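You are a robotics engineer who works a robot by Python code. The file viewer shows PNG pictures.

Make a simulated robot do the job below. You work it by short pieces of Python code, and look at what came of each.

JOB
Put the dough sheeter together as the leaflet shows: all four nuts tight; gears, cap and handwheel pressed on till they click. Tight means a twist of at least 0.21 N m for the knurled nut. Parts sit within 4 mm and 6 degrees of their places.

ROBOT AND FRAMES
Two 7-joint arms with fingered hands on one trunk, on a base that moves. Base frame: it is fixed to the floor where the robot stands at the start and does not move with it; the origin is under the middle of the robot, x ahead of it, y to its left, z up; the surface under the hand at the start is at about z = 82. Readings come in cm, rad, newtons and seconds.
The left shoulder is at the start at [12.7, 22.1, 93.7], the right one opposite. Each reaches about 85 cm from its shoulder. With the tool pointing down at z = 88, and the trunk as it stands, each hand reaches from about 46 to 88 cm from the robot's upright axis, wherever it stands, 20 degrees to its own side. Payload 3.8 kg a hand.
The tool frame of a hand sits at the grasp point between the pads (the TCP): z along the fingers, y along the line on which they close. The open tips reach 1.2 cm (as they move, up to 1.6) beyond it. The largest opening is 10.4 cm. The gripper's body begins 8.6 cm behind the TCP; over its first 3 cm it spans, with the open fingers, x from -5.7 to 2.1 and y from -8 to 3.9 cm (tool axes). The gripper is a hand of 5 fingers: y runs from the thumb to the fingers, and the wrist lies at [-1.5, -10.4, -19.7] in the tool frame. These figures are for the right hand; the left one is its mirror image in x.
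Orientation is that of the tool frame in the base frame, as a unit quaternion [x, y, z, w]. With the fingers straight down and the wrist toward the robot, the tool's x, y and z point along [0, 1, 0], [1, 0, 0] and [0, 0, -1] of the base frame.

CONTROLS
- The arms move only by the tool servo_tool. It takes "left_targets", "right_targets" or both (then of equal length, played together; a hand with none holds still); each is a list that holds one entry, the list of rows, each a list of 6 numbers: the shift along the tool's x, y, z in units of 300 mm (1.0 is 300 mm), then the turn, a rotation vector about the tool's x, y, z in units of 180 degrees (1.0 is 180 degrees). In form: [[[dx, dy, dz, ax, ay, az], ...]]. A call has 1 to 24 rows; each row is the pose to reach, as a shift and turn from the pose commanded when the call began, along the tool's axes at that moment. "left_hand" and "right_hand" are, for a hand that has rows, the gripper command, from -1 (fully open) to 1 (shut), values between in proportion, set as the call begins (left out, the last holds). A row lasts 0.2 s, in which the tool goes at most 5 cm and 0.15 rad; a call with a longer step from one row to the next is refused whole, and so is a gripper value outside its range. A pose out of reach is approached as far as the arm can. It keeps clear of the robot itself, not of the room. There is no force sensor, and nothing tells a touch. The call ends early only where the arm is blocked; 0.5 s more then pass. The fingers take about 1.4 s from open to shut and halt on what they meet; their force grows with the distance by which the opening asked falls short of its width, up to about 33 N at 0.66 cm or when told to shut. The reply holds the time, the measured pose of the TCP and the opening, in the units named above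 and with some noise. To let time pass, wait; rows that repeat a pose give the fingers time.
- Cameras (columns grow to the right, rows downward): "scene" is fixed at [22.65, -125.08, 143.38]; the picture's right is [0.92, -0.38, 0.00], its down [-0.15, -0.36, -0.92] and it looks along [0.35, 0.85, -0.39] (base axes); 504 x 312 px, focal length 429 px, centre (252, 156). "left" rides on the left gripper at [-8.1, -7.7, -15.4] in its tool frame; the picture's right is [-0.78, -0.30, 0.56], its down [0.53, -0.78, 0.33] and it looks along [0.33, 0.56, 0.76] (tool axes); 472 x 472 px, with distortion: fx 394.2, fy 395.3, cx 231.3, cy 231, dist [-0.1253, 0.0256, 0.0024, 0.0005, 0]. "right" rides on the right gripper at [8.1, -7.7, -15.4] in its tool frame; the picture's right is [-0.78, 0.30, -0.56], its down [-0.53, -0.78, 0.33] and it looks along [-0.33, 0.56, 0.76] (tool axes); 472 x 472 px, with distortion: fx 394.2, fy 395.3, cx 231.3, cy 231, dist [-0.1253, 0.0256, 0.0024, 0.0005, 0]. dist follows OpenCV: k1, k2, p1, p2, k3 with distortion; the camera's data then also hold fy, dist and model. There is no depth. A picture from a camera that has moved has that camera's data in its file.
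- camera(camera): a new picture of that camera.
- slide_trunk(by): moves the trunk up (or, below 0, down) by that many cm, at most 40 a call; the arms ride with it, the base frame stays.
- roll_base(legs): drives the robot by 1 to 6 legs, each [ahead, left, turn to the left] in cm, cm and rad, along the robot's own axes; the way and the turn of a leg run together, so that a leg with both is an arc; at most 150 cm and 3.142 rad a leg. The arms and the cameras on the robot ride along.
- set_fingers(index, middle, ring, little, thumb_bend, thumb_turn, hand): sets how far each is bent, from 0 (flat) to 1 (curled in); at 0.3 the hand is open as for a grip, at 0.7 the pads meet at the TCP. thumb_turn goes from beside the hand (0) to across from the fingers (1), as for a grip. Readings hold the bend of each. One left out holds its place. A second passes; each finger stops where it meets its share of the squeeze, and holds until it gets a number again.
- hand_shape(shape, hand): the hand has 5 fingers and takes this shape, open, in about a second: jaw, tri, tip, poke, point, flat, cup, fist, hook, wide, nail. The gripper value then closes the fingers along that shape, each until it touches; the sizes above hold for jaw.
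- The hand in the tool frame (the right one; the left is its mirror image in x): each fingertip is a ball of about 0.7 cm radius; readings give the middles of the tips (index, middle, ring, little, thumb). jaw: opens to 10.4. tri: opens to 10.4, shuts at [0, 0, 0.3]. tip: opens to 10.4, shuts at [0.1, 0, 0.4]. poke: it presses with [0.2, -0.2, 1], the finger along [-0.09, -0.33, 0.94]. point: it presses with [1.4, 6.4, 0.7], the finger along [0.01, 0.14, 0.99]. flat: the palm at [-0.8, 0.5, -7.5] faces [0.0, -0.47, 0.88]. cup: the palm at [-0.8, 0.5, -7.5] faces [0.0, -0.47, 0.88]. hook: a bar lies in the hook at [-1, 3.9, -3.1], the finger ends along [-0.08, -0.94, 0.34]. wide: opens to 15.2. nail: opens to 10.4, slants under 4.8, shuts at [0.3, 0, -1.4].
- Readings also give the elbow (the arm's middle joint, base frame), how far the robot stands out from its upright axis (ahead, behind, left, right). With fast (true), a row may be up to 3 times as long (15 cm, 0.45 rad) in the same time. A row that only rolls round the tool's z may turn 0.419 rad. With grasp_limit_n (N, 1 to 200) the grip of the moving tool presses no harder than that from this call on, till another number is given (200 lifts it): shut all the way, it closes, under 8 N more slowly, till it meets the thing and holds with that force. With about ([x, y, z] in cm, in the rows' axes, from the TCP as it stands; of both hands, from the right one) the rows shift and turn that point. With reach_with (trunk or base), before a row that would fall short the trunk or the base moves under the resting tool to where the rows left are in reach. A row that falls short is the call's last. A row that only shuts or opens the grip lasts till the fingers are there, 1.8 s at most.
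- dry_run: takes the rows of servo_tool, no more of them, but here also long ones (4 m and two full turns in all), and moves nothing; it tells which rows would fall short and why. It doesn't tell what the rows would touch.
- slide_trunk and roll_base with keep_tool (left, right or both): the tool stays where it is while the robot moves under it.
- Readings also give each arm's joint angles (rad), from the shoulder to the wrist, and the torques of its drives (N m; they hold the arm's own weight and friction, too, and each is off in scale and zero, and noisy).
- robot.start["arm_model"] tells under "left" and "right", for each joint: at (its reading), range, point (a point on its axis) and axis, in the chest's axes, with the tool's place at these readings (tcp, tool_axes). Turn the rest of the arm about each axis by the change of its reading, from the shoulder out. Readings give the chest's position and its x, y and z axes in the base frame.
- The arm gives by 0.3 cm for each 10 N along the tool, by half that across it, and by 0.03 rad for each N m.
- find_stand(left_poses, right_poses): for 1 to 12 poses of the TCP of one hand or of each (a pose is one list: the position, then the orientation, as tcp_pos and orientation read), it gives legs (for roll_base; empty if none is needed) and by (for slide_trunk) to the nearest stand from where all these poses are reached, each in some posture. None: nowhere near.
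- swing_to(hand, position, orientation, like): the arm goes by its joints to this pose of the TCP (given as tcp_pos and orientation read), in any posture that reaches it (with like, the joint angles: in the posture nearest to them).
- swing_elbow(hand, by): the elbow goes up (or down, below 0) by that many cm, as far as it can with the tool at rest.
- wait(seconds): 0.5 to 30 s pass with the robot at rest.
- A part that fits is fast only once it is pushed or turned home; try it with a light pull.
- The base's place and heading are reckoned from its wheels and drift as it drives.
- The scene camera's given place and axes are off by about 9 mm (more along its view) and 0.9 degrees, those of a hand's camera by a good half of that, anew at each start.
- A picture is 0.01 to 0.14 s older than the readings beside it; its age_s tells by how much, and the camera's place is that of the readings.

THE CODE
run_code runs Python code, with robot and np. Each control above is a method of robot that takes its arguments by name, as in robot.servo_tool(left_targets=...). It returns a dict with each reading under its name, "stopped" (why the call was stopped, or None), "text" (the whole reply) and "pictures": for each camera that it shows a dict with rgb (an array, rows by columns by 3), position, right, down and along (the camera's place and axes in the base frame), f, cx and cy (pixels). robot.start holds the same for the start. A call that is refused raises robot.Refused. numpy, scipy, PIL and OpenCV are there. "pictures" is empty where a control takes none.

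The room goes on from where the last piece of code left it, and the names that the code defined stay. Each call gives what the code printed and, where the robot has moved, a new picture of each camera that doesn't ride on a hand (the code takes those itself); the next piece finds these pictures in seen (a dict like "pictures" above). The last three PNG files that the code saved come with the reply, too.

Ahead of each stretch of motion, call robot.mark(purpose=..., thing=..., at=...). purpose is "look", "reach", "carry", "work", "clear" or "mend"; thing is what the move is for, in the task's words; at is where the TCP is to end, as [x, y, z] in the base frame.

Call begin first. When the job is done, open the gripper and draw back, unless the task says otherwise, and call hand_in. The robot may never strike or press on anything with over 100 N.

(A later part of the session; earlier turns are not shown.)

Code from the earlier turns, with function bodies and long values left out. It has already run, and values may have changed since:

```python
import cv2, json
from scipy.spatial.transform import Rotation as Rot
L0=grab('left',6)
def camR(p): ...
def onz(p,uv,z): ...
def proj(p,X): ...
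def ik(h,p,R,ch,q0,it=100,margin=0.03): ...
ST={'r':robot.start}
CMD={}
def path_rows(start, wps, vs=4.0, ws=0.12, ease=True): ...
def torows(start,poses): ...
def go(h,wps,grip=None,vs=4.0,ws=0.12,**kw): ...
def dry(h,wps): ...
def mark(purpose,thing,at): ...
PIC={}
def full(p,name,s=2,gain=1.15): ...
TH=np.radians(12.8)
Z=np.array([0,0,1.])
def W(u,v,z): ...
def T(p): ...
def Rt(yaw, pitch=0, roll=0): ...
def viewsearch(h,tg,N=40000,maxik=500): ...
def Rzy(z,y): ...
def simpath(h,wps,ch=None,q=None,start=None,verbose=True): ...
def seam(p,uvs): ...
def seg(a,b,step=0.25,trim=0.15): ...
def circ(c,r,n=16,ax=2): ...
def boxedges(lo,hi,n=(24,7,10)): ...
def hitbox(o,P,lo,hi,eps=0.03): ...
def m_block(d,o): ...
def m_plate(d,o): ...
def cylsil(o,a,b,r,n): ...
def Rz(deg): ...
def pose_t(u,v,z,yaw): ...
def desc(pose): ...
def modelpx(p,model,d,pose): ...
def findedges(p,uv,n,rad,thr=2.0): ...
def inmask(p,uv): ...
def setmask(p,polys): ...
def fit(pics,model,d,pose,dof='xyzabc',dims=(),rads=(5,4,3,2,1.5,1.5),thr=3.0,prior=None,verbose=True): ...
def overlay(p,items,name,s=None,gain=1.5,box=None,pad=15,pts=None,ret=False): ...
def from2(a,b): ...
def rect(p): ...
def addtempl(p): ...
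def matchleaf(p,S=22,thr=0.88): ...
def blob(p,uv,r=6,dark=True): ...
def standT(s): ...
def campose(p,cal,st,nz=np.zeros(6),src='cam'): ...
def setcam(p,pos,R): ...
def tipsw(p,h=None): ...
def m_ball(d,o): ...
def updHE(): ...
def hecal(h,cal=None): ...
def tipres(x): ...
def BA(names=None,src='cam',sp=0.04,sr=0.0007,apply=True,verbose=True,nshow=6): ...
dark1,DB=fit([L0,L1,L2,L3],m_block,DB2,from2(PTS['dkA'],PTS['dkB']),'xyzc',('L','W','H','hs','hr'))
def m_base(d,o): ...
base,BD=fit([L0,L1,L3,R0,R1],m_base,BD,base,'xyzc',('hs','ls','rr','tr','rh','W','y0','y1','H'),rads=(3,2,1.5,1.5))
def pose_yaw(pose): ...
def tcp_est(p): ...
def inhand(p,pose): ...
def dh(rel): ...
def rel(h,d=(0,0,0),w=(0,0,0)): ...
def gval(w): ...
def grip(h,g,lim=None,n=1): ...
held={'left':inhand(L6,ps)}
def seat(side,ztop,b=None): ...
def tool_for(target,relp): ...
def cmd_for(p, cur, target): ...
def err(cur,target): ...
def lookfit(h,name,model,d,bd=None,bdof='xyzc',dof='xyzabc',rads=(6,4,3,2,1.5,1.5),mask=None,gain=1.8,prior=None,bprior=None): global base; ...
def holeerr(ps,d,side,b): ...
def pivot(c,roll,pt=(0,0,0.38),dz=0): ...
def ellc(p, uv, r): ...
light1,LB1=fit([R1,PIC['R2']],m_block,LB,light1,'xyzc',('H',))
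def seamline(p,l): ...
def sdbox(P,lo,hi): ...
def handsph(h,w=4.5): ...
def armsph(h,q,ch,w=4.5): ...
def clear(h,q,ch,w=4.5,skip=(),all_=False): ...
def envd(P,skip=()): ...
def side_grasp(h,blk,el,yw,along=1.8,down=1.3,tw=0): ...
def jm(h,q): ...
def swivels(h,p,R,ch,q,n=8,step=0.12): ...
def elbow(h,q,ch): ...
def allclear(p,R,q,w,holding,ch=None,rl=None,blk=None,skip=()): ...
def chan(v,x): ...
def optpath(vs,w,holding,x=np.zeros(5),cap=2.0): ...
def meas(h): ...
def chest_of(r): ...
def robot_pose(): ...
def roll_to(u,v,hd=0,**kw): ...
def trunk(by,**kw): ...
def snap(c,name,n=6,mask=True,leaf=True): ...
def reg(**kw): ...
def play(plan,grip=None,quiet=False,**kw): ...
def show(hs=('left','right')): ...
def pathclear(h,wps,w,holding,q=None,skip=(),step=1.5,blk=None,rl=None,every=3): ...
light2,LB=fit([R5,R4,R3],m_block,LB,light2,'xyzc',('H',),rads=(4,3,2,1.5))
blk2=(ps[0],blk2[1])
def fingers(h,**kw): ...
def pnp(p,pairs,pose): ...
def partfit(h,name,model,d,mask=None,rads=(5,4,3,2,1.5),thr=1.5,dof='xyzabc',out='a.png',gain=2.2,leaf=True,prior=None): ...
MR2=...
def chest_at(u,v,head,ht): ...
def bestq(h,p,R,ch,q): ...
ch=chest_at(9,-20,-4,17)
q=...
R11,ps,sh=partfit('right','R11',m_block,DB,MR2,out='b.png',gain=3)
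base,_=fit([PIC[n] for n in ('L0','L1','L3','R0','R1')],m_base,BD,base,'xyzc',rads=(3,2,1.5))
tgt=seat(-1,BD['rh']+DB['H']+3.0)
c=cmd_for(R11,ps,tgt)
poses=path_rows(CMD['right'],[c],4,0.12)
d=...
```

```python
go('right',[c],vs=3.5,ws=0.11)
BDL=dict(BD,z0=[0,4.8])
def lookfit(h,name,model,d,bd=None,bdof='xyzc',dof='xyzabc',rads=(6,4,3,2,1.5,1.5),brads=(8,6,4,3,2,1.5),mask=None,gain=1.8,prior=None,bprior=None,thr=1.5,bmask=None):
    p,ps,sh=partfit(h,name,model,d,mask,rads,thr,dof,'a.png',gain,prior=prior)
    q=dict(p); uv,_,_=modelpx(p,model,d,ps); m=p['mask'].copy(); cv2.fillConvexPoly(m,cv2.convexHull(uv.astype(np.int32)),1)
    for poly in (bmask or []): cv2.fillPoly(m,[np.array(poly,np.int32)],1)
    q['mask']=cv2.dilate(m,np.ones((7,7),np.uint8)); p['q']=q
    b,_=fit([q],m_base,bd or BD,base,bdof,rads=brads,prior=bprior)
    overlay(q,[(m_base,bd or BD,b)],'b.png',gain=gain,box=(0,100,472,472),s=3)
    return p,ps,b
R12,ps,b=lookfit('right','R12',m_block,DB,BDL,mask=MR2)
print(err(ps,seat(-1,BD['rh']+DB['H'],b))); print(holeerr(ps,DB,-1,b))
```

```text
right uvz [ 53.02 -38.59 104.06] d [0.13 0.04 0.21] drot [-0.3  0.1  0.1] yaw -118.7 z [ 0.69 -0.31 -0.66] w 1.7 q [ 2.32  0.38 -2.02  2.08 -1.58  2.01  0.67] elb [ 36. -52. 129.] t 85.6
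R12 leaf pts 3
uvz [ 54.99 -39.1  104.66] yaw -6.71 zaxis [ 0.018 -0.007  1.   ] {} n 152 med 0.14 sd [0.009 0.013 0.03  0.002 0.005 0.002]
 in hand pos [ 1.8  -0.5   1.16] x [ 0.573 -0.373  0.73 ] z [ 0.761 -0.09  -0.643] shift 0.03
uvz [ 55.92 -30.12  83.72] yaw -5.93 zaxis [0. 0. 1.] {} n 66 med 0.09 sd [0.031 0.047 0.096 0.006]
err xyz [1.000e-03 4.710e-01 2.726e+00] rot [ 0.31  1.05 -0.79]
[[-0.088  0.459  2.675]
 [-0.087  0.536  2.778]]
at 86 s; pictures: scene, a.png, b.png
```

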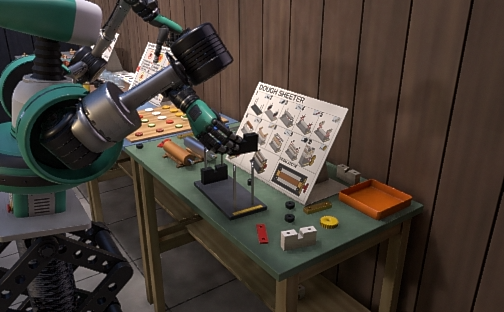

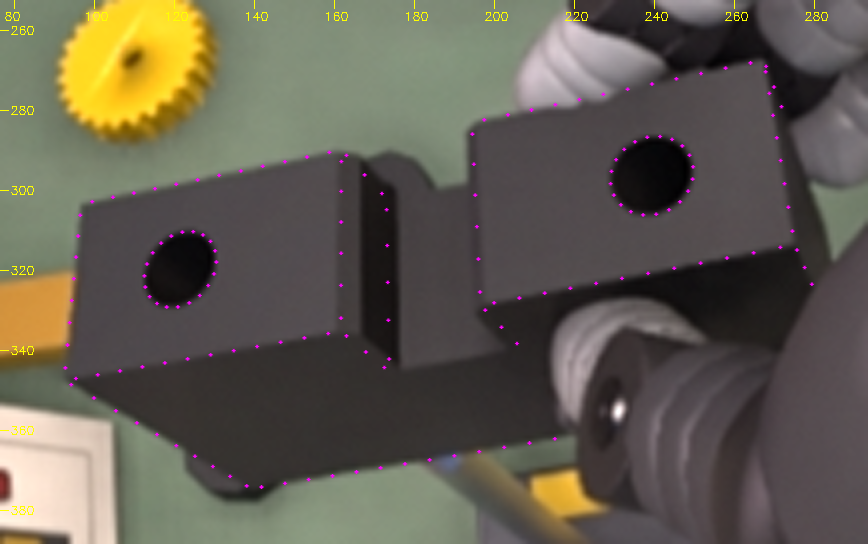

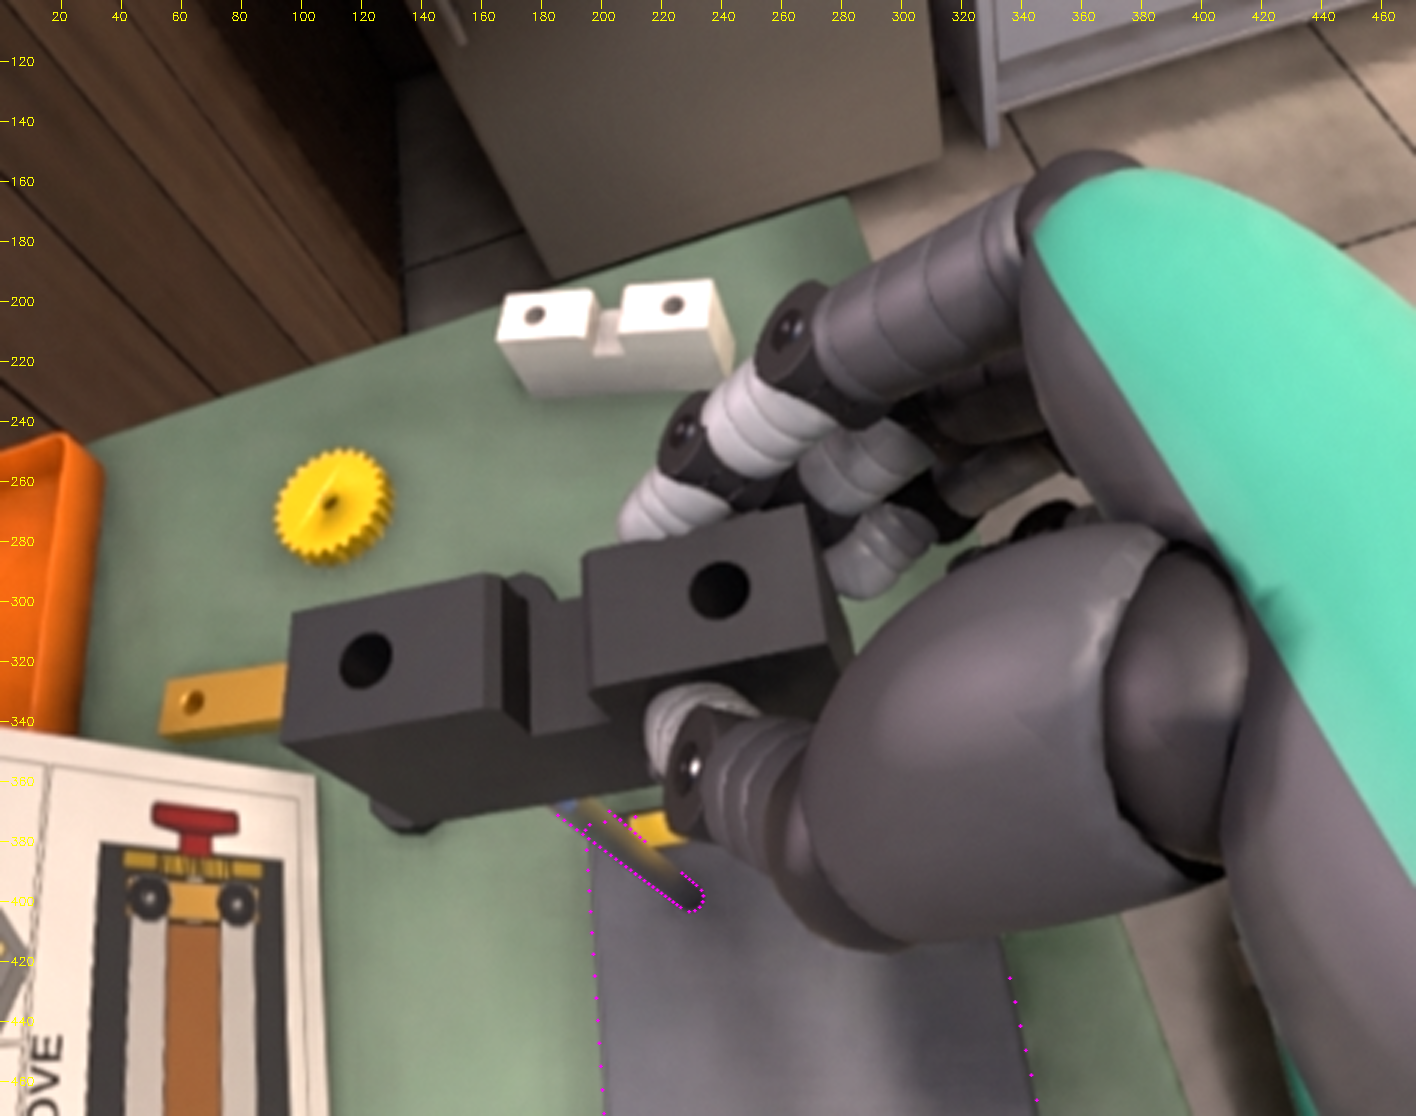

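```python
def addobs(n,d,r=6):
    for k,uv in d.items():
        q=blob(PIC[n],uv,r); PIC[n].setdefault('obs',{})[k]=q
        if np.linalg.norm(q-uv)>1.5: print('far',n,k,uv,q.round(1))
def addproj(n,keys,pose,pts):
    for k,X in zip(keys,pts): PIC[n].setdefault('obs',{})[k]=proj(PIC[n],pose[0]+pose[1]@np.array(X,float))
H2=[(2.8,0,0),(-2.8,0,0)]
for n in ('R1','R12'):
    p_,_=fit([PIC[n]],m_block,LB,light1,'xyzc',rads=(6,4,3,2,1.5)); addproj(n,('l1A','l1B'),p_,H2)
for n in ('R3','R4','R5'):
    p_,_=fit([PIC[n]],m_block,LB,light2,'xyzc',rads=(4,3,2,1.5)); addproj(n,('l2A','l2B'),p_,H2)
for n in ('R3','R4','R5','R6','R7'):
    p_,_=fit([PIC[n]],m_block,DB,blk2,'xyzc',rads=(4,3,2,1.5),thr=1.5); addproj(n,('d2A','d2B'),p_,H2)
addobs('R12',dict(br2A=(64,333.5),gear2=(109.5,267))); addobs('R1',dict(gear2=(221,249)),4); addobs('R2',dict(gear2=(143,362)),5); addobs('R4',dict(br2A=(258,336))); addobs('R11',dict(br2A=(97.5,362.5)))
for n in ('R0','R1'):
    p_,_=fit([PIC[n]],m_base,BD,base,'xyzc',rads=(4,3,2,1.5)); addproj(n,('fRA','fRB'),p_,[(2.8,-9.5,0),(-2.8,-9.5,0)])
addproj('R12',('fRA',),b,[(2.8,-9.5,0)])
def rebase(p,old,pose):
    R=camR(p)@old[1].T; return (np.array(p['position'])+R@(pose[0]-old[0]),R@pose[1])
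old=(np.array(R12['position']),camR(R12)); reg(nshow=12); ps=rebase(R12,old,ps); held['right']=inhand(R12,ps)
base,_=fit([PIC[n] for n in ('L0','L1','L3','R0','R1')],m_base,BD,base,'xyzc',rads=(3,2,1.5))
base_,_=fit([PIC[n] for n in ('R0','R1')],m_base,BD,base,'xyzc',rads=(3,2,1.5))
q=dict(R12); q['mask']=R12['q']['mask']
for dof in ('xyzc','xyc','xy'):
    b,_=fit([q],m_base,BDL,base,dof,rads=(4,3,2,1.5)); print(holeerr(ps,DB,-1,b).tolist())
```

```text
uvz [ 56.17 -61.08  86.16] yaw -18.09 zaxis [0. 0. 1.] {} n 187 med 0.20 sd [0.061 0.084 0.147 0.004]
uvz [ 56.07 -60.84  86.33] yaw -18.39 zaxis [0. 0. 1.] {} n 159 med 0.22 sd [0.032 0.068 0.082 0.004]
uvz [ 93.59 -43.53  86.23] yaw 84.57 zaxis [0. 0. 1.] {} n 184 med 0.15 sd [0.042 0.117 0.106 0.003]
uvz [ 93.59 -43.48  86.2 ] yaw 84.68 zaxis [0. 0. 1.] {} n 184 med 0.16 sd [0.041 0.113 0.104 0.003]
uvz [ 93.61 -43.5   86.29] yaw 84.46 zaxis [0. 0. 1.] {} n 183 med 0.17 sd [0.005 0.031 0.045 0.001]
uvz [ 94.91 -27.02  86.53] yaw 94.03 zaxis [0. 0. 1.] {} n 186 med 0.12 sd [0.034 0.171 0.107 0.004]
uvz [ 94.9  -26.99  86.5 ] yaw 93.99 zaxis [0. 0. 1.] {} n 186 med 0.12 sd [0.033 0.17  0.107 0.004]
uvz [ 94.76 -27.37  86.82] yaw 94.05 zaxis [0. 0. 1.] {} n 188 med 0.10 sd [0.006 0.068 0.052 0.002]
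uvz [ 94.78 -27.45  86.86] yaw 94.01 zaxis [0. 0. 1.] {} n 174 med 0.10 sd [0.005 0.02  0.023 0.001]
uvz [ 94.76 -27.42  86.88] yaw 93.88 zaxis [0. 0. 1.] {} n 166 med 0.10 sd [0.005 0.012 0.016 0.001]
uvz [ 55.97 -30.38  83.4 ] yaw -6.03 zaxis [0. 0. 1.] {} n 238 med 0.14 sd [0.018 0.011 0.034 0.001]
uvz [ 55.94 -30.33  83.54] yaw -6.15 zaxis [0. 0. 1.] {} n 239 med 0.12 sd [0.023 0.014 0.067 0.001]
cam cost 768 n 817 tips [-0.2 -0.6 -0.5 -0.4 -0.3 -0.8 -0.6 -0.6  0.3  0.1 -0.2  0.3 -0.   0.7
  0.4  0.8]
left [-0.3   0.24  0.62] [ 0.35 -0.07  0.34] sd [0.05 0.05 0.05] [0.05 0.05 0.05]
right [ 0.08 -0.16  1.34] [-0.42  0.25 -0.09] sd [0.04 0.05 0.05] [0.05 0.05 0.06]
stands {1: [0.0, 0.0, 0.0], 2: [-0.077, 0.013, 0.003], 3: [-0.115, -0.329, -0.002]}
  L9 22 med 0.03 max 0.1 [-0.09 -0.07 -0.  ] [-0.01  0.04 -0.03]
  L10 23 med 0.03 max 1.0 [-0.05 -0.   -0.  ] [-0.03 -0.01 -0.05]
  L11 10 med 0.06 max 0.6 [0.06 0.02 0.05] [ 0.01 -0.02 -0.01]
  L12 11 med 0.07 max 0.1 [-0.02  0.03 -0.04] [-0.    0.03  0.04]
  R4 33 med 0.03 max 0.3 [ 0.01 -0.    0.02] [ 0.03 -0.01  0.  ]
  L13 2 med 0.02 max 0.0 [0.01 0.01 0.01] [ 0.01 -0.01  0.01]
  R5 4 med 0.02 max 0.1 [ 0.01 -0.01 -0.02] [-0.01 -0.   -0.01]
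  R6 2 med 0.06 max 0.1 [-0.02  0.   -0.01] [ 0.    0.01 -0.  ]
  R7 2 med 0.03 max 0.1 [-0.02 -0.   -0.01] [-0.    0.    0.01]
  R11 4 med 0.15 max 44.7 [-0.03  0.02  0.03] [0.03 0.01 0.03]
  L14 26 med 0.04 max 0.2 [ 0.02  0.   -0.03] [ 0.03 -0.   -0.02]
  R12 8 med 0.07 max 0.3 [ 0.   -0.02 -0.03] [-0.    0.02  0.02]
uvz [ 55.99 -30.33  83.45] yaw -6.12 zaxis [0. 0. 1.] {} n 921 med 0.16 sd [0.004 0.003 0.012 0.   ]
uvz [ 56.01 -30.36  83.41] yaw -6.08 zaxis [0. 0. 1.] {} n 477 med 0.15 sd [0.015 0.009 0.031 0.001]
uvz [ 55.92 -30.26  83.66] yaw -5.78 zaxis [0. 0. 1.] {} n 66 med 0.09 sd [0.032 0.048 0.096 0.006]
[[-0.082, 0.459, 2.673], [-0.08, 0.536, 2.778]]
uvz [ 55.92 -30.33  83.45] yaw -5.50 zaxis [0. 0. 1.] {} n 67 med 0.12 sd [0.044 0.032 0.006]
[[-0.138, 0.514, 2.882], [-0.136, 0.618, 2.987]]
uvz [ 56.02 -30.3   83.45] yaw -6.12 zaxis [0. 0. 1.] {} n 67 med 0.11 sd [0.014 0.012]
[[-0.133, 0.503, 2.882], [-0.132, 0.548, 2.987]]
at 86 s; pictures: none, as the robot has not moved
```

```python
o=PIC['R11']['obs']; o['br2B']=o.pop('br2A')
old=(np.array(R12['position']),camR(R12)); reg(verbose=False); ps=rebase(R12,old,ps); held['right']=inhand(R12,ps)
q=dict(R12); q['mask']=R12['q']['mask']
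b,_=fit([q],m_base,BDL,base,'xyz',rads=(4,3,2,1.5),prior=[1,1,0.06,1,1,1]); print(holeerr(ps,DB,-1,b).tolist())
go('right',[cmd_for(R12,ps,seat(-1,BD['rh']+DB['H']+0.45,b))],vs=1.5)
R13,ps,b=lookfit('right','R13',m_block,DB,BDL,bdof='xyz',bprior=[1,1,0.06,1,1,1],mask=MR2,rads=(3,2,1.5),brads=(4,3,2,1.5))
print(err(ps,seat(-1,BD['rh']+DB['H'],b))); print(holeerr(ps,DB,-1,b))
```

```text
uvz [ 55.95 -30.21  83.71] yaw -6.12 zaxis [0. 0. 1.] {} n 74 med 0.09 sd [0.017 0.015 0.07 ]
[[-0.056, 0.431, 2.625], [-0.055, 0.475, 2.73]]
right uvz [ 52.68 -39.05 101.63] d [-0.15  0.11  0.05] drot [-0.1 -0.2 -0.2] yaw -118.2 z [ 0.7  -0.31 -0.64] w 1.7 q [ 2.35  0.34 -2.11  2.11 -1.58  1.93  0.74] elb [ 36. -52. 129.] t 88.7
R13 leaf pts 3
uvz [ 54.81 -39.59 102.26] yaw -6.25 zaxis [-0.006 -0.005  1.   ] {} n 150 med 0.13 sd [0.009 0.013 0.028 0.002 0.004 0.002]
 in hand pos [ 1.79 -0.47  1.19] x [ 0.574 -0.374  0.728] z [ 0.759 -0.089 -0.645] shift 0.01
uvz [ 55.91 -30.25  83.59] yaw -6.12 zaxis [0. 0. 1.] {} n 75 med 0.09 sd [0.015 0.013 0.061]
err xyz [-0.092  0.094  0.455] rot [ 0.33 -0.3  -0.13]
[[-0.067  0.115  0.47 ]
 [-0.067  0.128  0.441]]
at 89 s; pictures: scene, a.png, b.png
```

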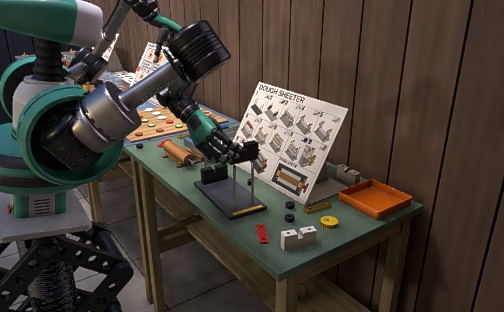

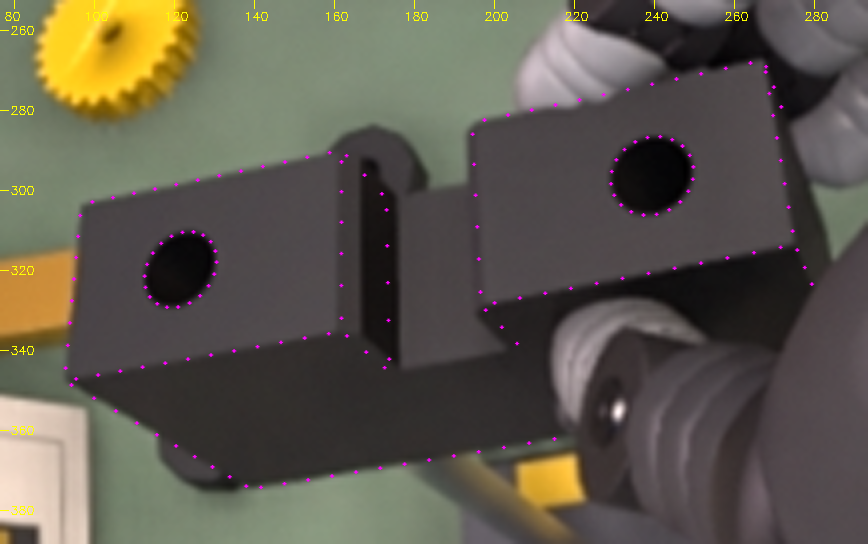

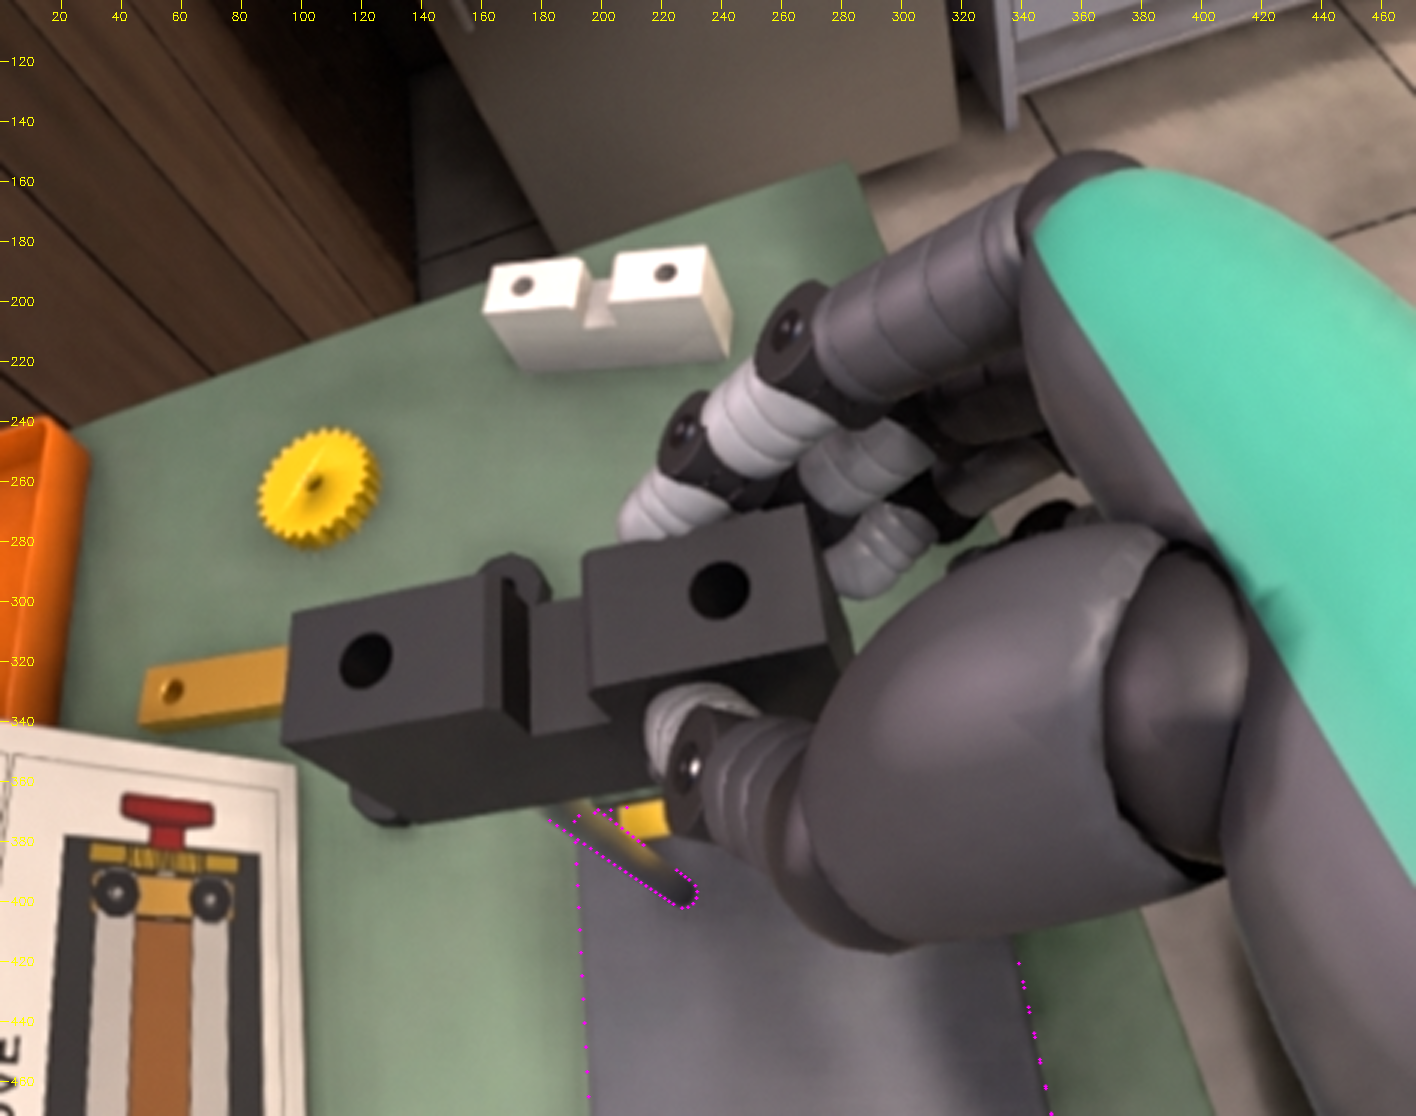

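```python
c0=cmd_for(R13,ps,seat(-1,BD['rh']+DB['H']+0.2,b))
go('right',[(c0[0],c0[1],0.3),(c0[0]-[0,0,0.9],c0[1],0.3)])
R14,ps,b=lookfit('right','R14',m_block,DB,BDL,bdof='xyz',bprior=[1,1,0.06,1,1,1],mask=MR2,rads=(8,6,4,3,2,1.5),brads=(4,3,2,1.5))
print(err(ps,seat(-1,BD['rh']+DB['H'],b))); print(holeerr(ps,DB,-1,b))
```

```text
right uvz [ 52.77 -39.17 100.75] d [-0.14  0.1   0.32] drot [ 0.1 -0.   0.1] yaw -117.9 z [ 0.7  -0.31 -0.64] w 1.7 q [ 2.44  0.27 -2.21  2.11 -1.52  1.81  0.74] elb [ 35. -50. 132.] t 92.5
R14 leaf pts 2
uvz [ 54.83 -39.66 101.28] yaw -5.78 zaxis [-0.002  0.002  1.   ] {} n 151 med 0.14 sd [0.009 0.012 0.028 0.002 0.004 0.002]
 in hand pos [ 1.79 -0.47  1.19] x [ 0.575 -0.374  0.727] z [ 0.758 -0.089 -0.646] shift 0.01
uvz [ 55.88 -30.19  83.64] yaw -6.12 zaxis [0. 0. 1.] {} n 81 med 0.12 sd [0.017 0.013 0.069]
err xyz [-0.03  -0.03  -0.576] rot [-0.07 -0.12  0.34]
[[-0.02  -0.02  -0.57 ]
 [-0.02  -0.053 -0.582]]
at 93 s; pictures: scene, a.png, b.png
```

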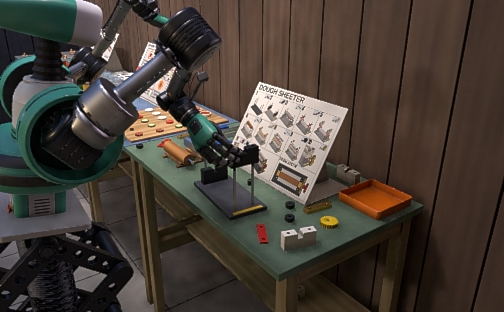

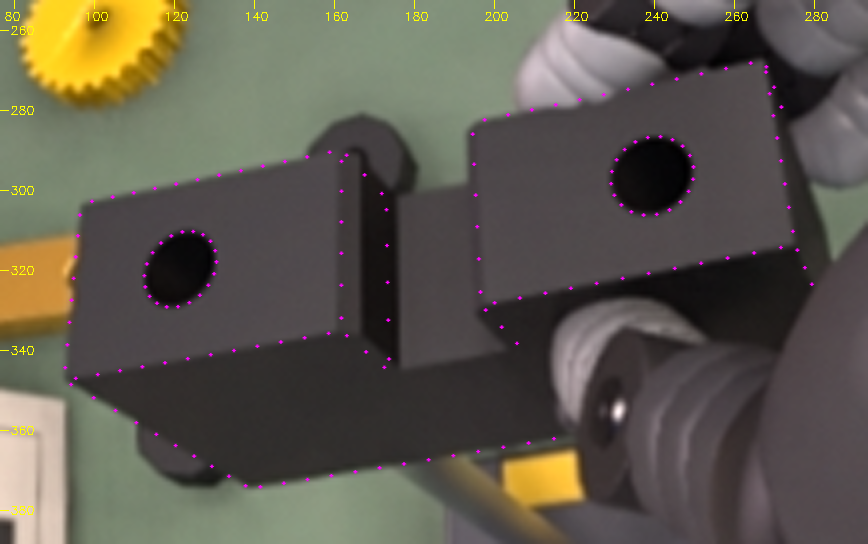

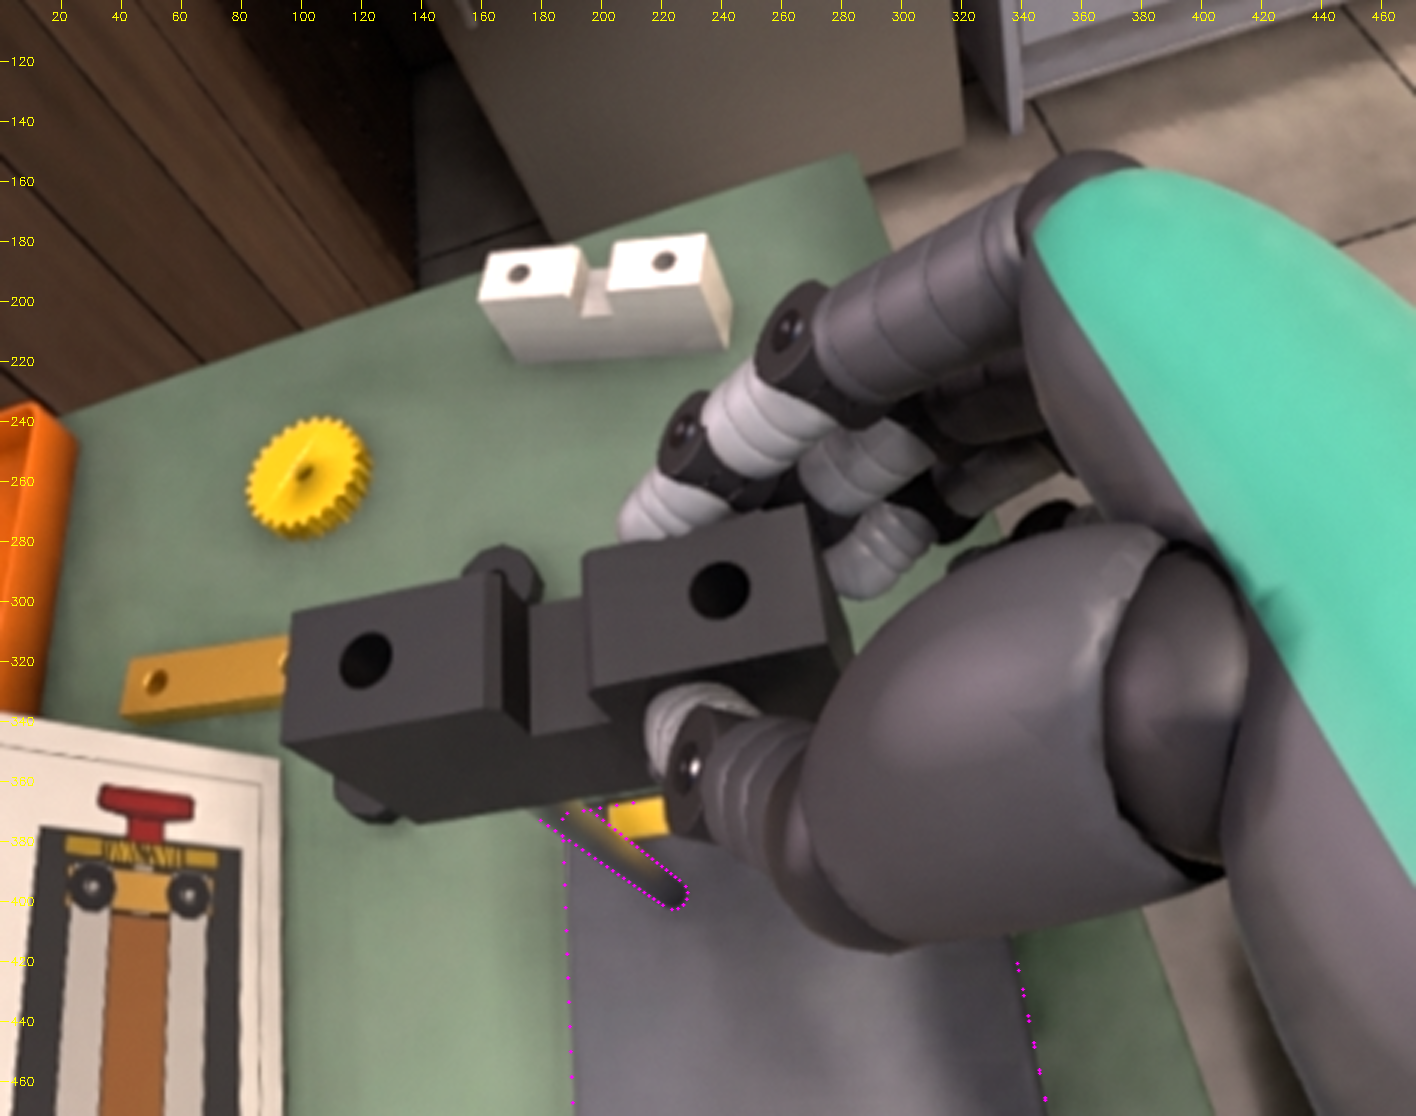

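```python
c=CMD['right']; D=ps[0][2]-(83.55+DB['H'])-0.1; print(D)
go('right',[(c[0]-[0,0,D-0.8],c[1],1.2),(c[0]-[0,0,D],c[1],0.4)])
R15,ps,sh=partfit('right','R15',m_block,DB,MR2,gain=2.2)
overlay(R15,[(m_base,dict(BD,z0=[4.8,4.8]),base)],'b.png',gain=1.8,box=(0,100,472,472),s=3)
```

```text
12.830785910943357
right uvz [ 52.76 -39.12  87.93] d [-0.15  0.15  0.33] drot [ 0.1 -0.   0.1] yaw -117.9 z [ 0.7  -0.31 -0.64] w 1.7 q [ 2.08  0.2  -2.3   2.02 -1.76  1.78  0.93] elb [ 41. -48. 122.] t 97.7
R15 leaf pts 0
uvz [ 54.98 -39.66  88.65] yaw -6.69 zaxis [ 0.005 -0.008  1.   ] {} n 147 med 0.15 sd [0.009 0.012 0.027 0.002 0.004 0.002]
 in hand pos [ 1.86 -0.47  1.19] x [ 0.573 -0.359  0.737] z [ 0.767 -0.083 -0.637] shift 0.07
at 98 s; pictures: scene, a.png, b.png
```

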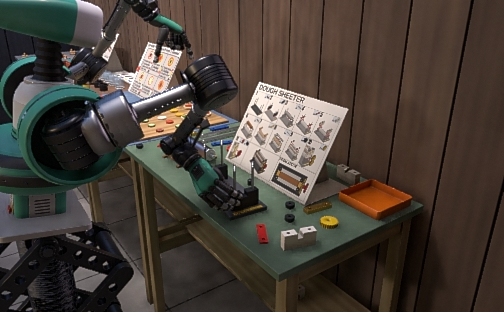

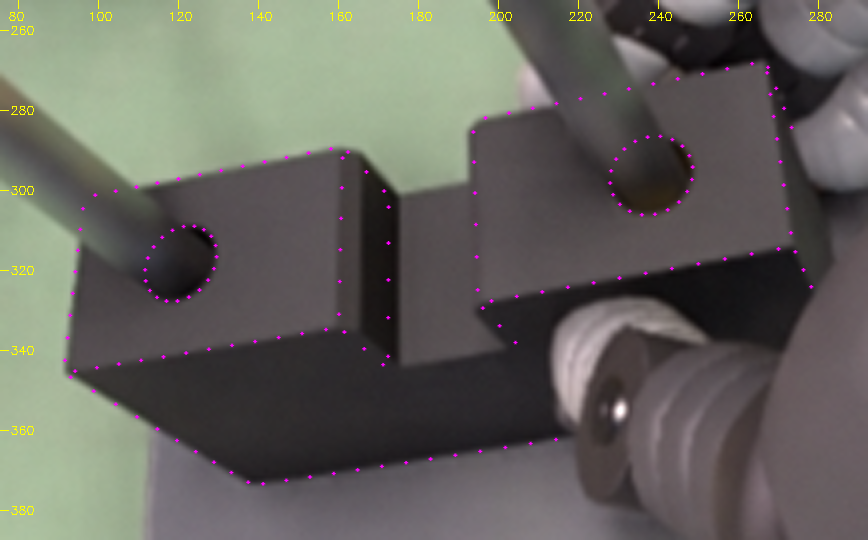

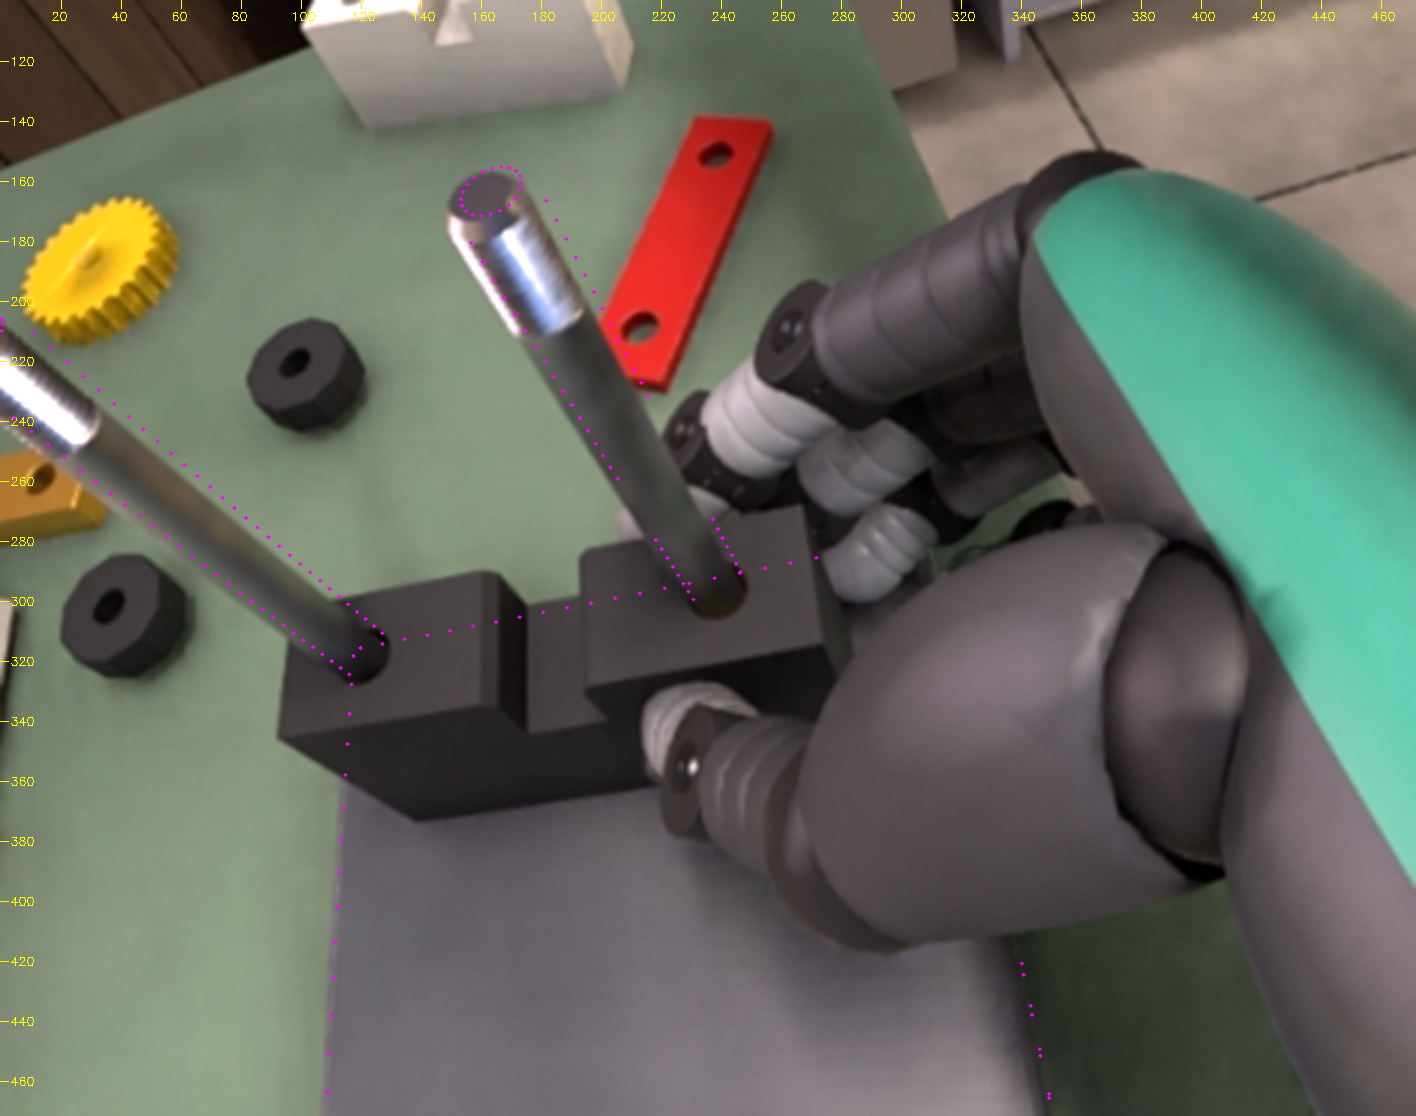

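```python
pk=W(52,-57,101); c=CMD['right']; bx=base[1][:,0]
mark('clear','second dark bearing block',pk)
w=[(c[0]-bx*3.5+Z*1.5,c[1],2.0),(c[0]-bx*7+Z*7,c[1]),(W(47,-46,102),Rot.from_matrix(c[1]).as_matrix()@Rot.from_rotvec(0.45*Rot.from_matrix(c[1].T@Rt(-31)).as_rotvec()).as_matrix()),(pk,Rt(-31))]
d=dry('right',w)
if 'every row is in reach' in d['text']:
    grip('right',gval(5.5))
    go('right',w)
    R16=snap('right','R16'); full(R16,'a.png',2,1.4)
```

```text
right hand would fall short: row 3, 4 (row 3: joint 4 at its end (1 is at the shoulder); short by 4.4 cm and 0.314 rad; another posture of the arm reaches the last pose; with reach_with the robot looks for a place from which the rows are in reach)
right
at 98 s; pictures: scene
```

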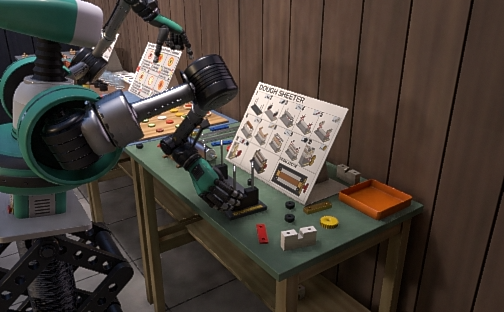

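```python
def slerp(Ra,Rb,s): return Ra@Rot.from_rotvec(s*Rot.from_matrix(Ra.T@Rb).as_rotvec()).as_matrix()
def dryrows(h,wps,vs=6,ws=0.2):
    poses=path_rows(CMD[h],wps,vs,ws)
    if len(poses)>24: poses=[poses[i] for i in np.unique(np.linspace(0,len(poses)-1,24).round().astype(int))]
    r=robot.dry_run(**{h+'_targets':[[[float(x) for x in row] for row in torows(CMD[h],poses)]]}); ok='every row is in reach' in r['text']
    print('dry',len(poses),'ok' if ok else r['text'].split('fingertips')[0]); return ok
pk=W(54,-57,102)
w=[(c[0]-bx*3+Z*2,c[1],2.0),(c[0]-bx*4.5+Z*8,c[1]),(W(50,-41,102),slerp(c[1],Rt(-31),0.05)),(W(54.5,-49,104),slerp(c[1],Rt(-31),0.5)),(pk,Rt(-31))]
if dryrows('right',w):
    mark('clear','second dark bearing block',pk)
    grip('right',gval(5.5))
    go('right',w)
    R16=snap('right','R16'); full(R16,'a.png',2,1.4)
```

```text
dry 15 ok
right uvz [ 52.7  -39.29  87.89] d [-0.21 -0.02  0.29] drot [ 0.  -0.1  0.2] yaw -117.8 z [ 0.7  -0.31 -0.64] w 5.67 q [ 2.07  0.2  -2.3   2.02 -1.76  1.78  0.94] elb [ 41. -48. 122.] t 101.8
[[0.56, 3.58, 0.38], [-1.06, 3.47, 0.39], [-2.68, 4.31, 0.17], [-4.09, 4.02, -1.21], [-0.03, -3.46, 0.27]] [0.48, 0.49, 0.43, 0.46, 0.47, 1.0]
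right uvz [ 53.96 -57.06 102.29] d [-0.04 -0.06  0.29] drot [-0.1  0.2  0.1] yaw -30.9 z [-0. -0. -1.] w 5.62 q [ 2.49  1.41 -2.12  2.19 -1.96  1.46 -1.9 ] elb [ 18. -72. 118.] t 106.5
R16 leaf pts 0
at 107 s; pictures: scene, a.png
```

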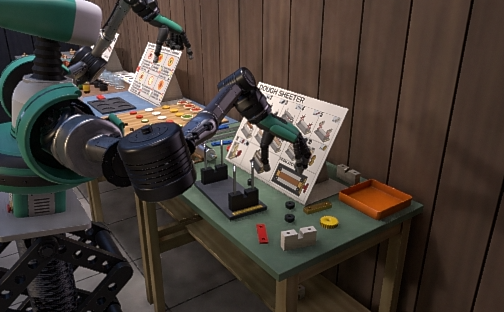

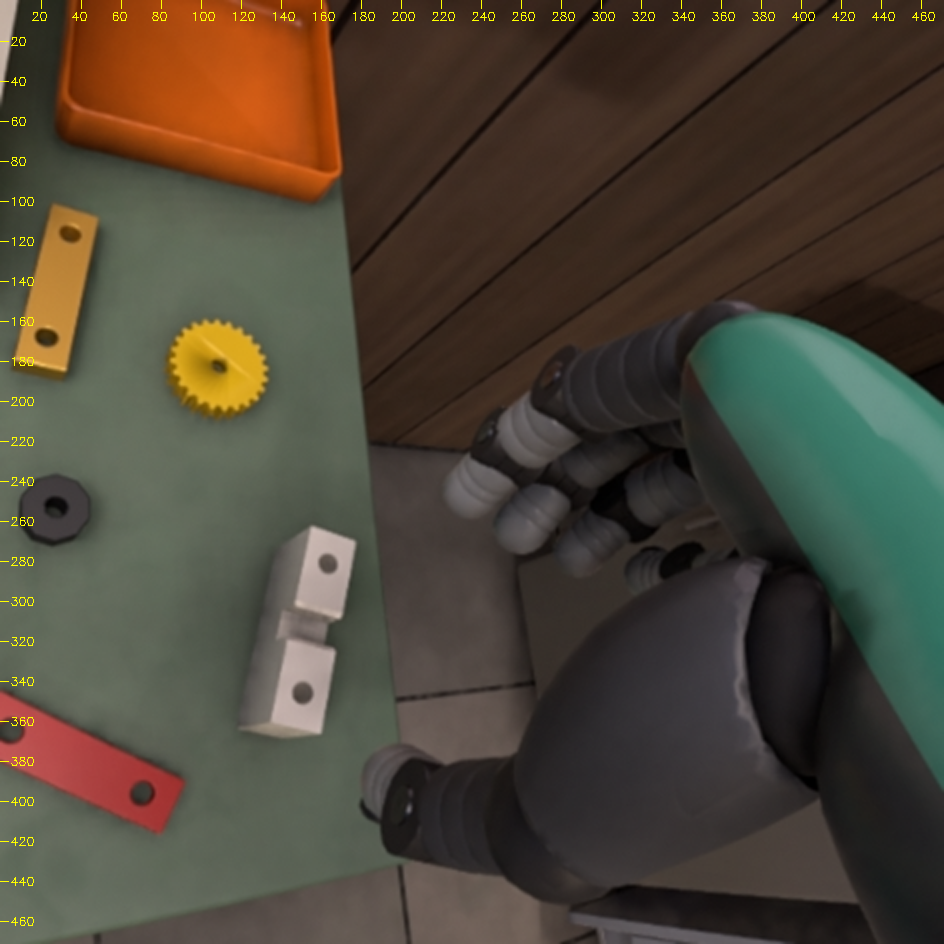

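```python
def hitcyl(o,P,x0,x1,r,eps=0.02):
    s=np.linspace(0.5,0.999,160)[None,:,None]; Q=o+(P[:,None,:]-o)*s
    s2=1-np.linspace(0.04,6,60)[None,:,None]/np.linalg.norm(P-o,axis=1)[:,None,None]; Q=o+(P[:,None,:]-o)*s2
    return ((Q[...,0]>x0+eps)&(Q[...,0]<x1-eps)&(np.hypot(Q[...,1],Q[...,2])<r-eps)).any(1)
def m_roller(d,o):
    R,Lb,rs,l1,l2,r3,l3=[d[k] for k in ('R','Lb','rs','l1','l2','r3','l3')]; h=Lb/2
    cy=[(-h,h,R,40),(-h-l1,-h,rs,8),(h,h+l2,rs,8),(h+l2,h+l2+l3,r3,8)]
    E=[cylsil(o,(a,0,0),(b,0,0),r,n) for a,b,r,n in cy]+[circ((-h,0,0),R,48,0),circ((h,0,0),R,48,0),circ((-h-l1,0,0),rs,16,0),circ((h+l2+l3,0,0),r3,12,0)]
    E=np.vstack(E); vis=np.ones(len(E),bool)
    for a,b,r,n in cy: vis&=~hitcyl(o,E[:,:3],a,b,r)
    return E,vis
RD=dict(R=2.3,Lb=16.5,rs=0.55,l1=2.4,l2=2.4,r3=0.38,l3=2.6)
def roller0(p,a,b,z):
    A=onz(p,a,z);B=onz(p,b,z); return from2(A,B)
st0=roller0(L0,(237,289),(322,206),85.3); wd0=roller0(L0,(268,337),(366,248),85.3); print(desc(st0),desc(wd0))
Ls=[PIC[n] for n in ('L0','L1','L2','L12','L14')]
steel,RS=fit(Ls,m_roller,RD,st0,'xyzc',('R','Lb'),rads=(6,5,4,3,2))
steel,RS=fit(Ls,m_roller,RS,steel,'xyzac',('R','Lb','rs','l1','r3','l3'),rads=(3,2,1.5))
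wood,RW=fit(Ls,m_roller,RD,wd0,'xyzc',('R','Lb'),rads=(6,5,4,3,2))
wood,RW=fit(Ls,m_roller,RW,wood,'xyzac',('R','Lb','rs','l1','r3','l3'),rads=(3,2,1.5))
overlay(L0,[(m_roller,RS,steel),(m_roller,RW,wood)],'a.png',gain=1.2); overlay(PIC['L14'],[(m_roller,RS,steel),(m_roller,RW,wood)],'b.png',gain=1.2)
```

```text
uvz [65.44  3.84 85.3 ] yaw 89.86 zaxis [0. 0. 1.] uvz [56.99  3.8  85.3 ] yaw 89.36 zaxis [0. 0. 1.]
uvz [65.34  3.68 84.57] yaw 88.99 zaxis [0. 0. 1.] {'R': 2.516, 'Lb': 16.197} n 977 med 0.33 sd [0.017 0.015 0.042 0.001 0.005 0.021]
uvz [65.27  3.63 84.77] yaw 89.25 zaxis [-0.    -0.002  1.   ] {'R': 2.51, 'Lb': 16.143, 'rs': 0.51, 'l1': 2.409, 'r3': 0.158, 'l3': 3.078} n 956 med 0.26 sd [0.017 0.016 0.044 0.004 0.002 0.005 0.022 0.01  0.016 0.014 0.046]
uvz [57.13  3.79 84.86] yaw 89.35 zaxis [0. 0. 1.] {'R': 2.206, 'Lb': 16.337} n 913 med 0.22 sd [0.007 0.01  0.028 0.001 0.004 0.015]
uvz [57.12  3.78 84.89] yaw 89.30 zaxis [0. 0. 1.] {'R': 2.206, 'Lb': 16.329, 'rs': 0.355, 'l1': 2.377, 'r3': 0.131, 'l3': 3.006} n 888 med 0.20 sd [0.008 0.011 0.033 0.003 0.001 0.004 0.017 0.008 0.012 0.015 0.035]
at 107 s; pictures: a.png, b.png
```

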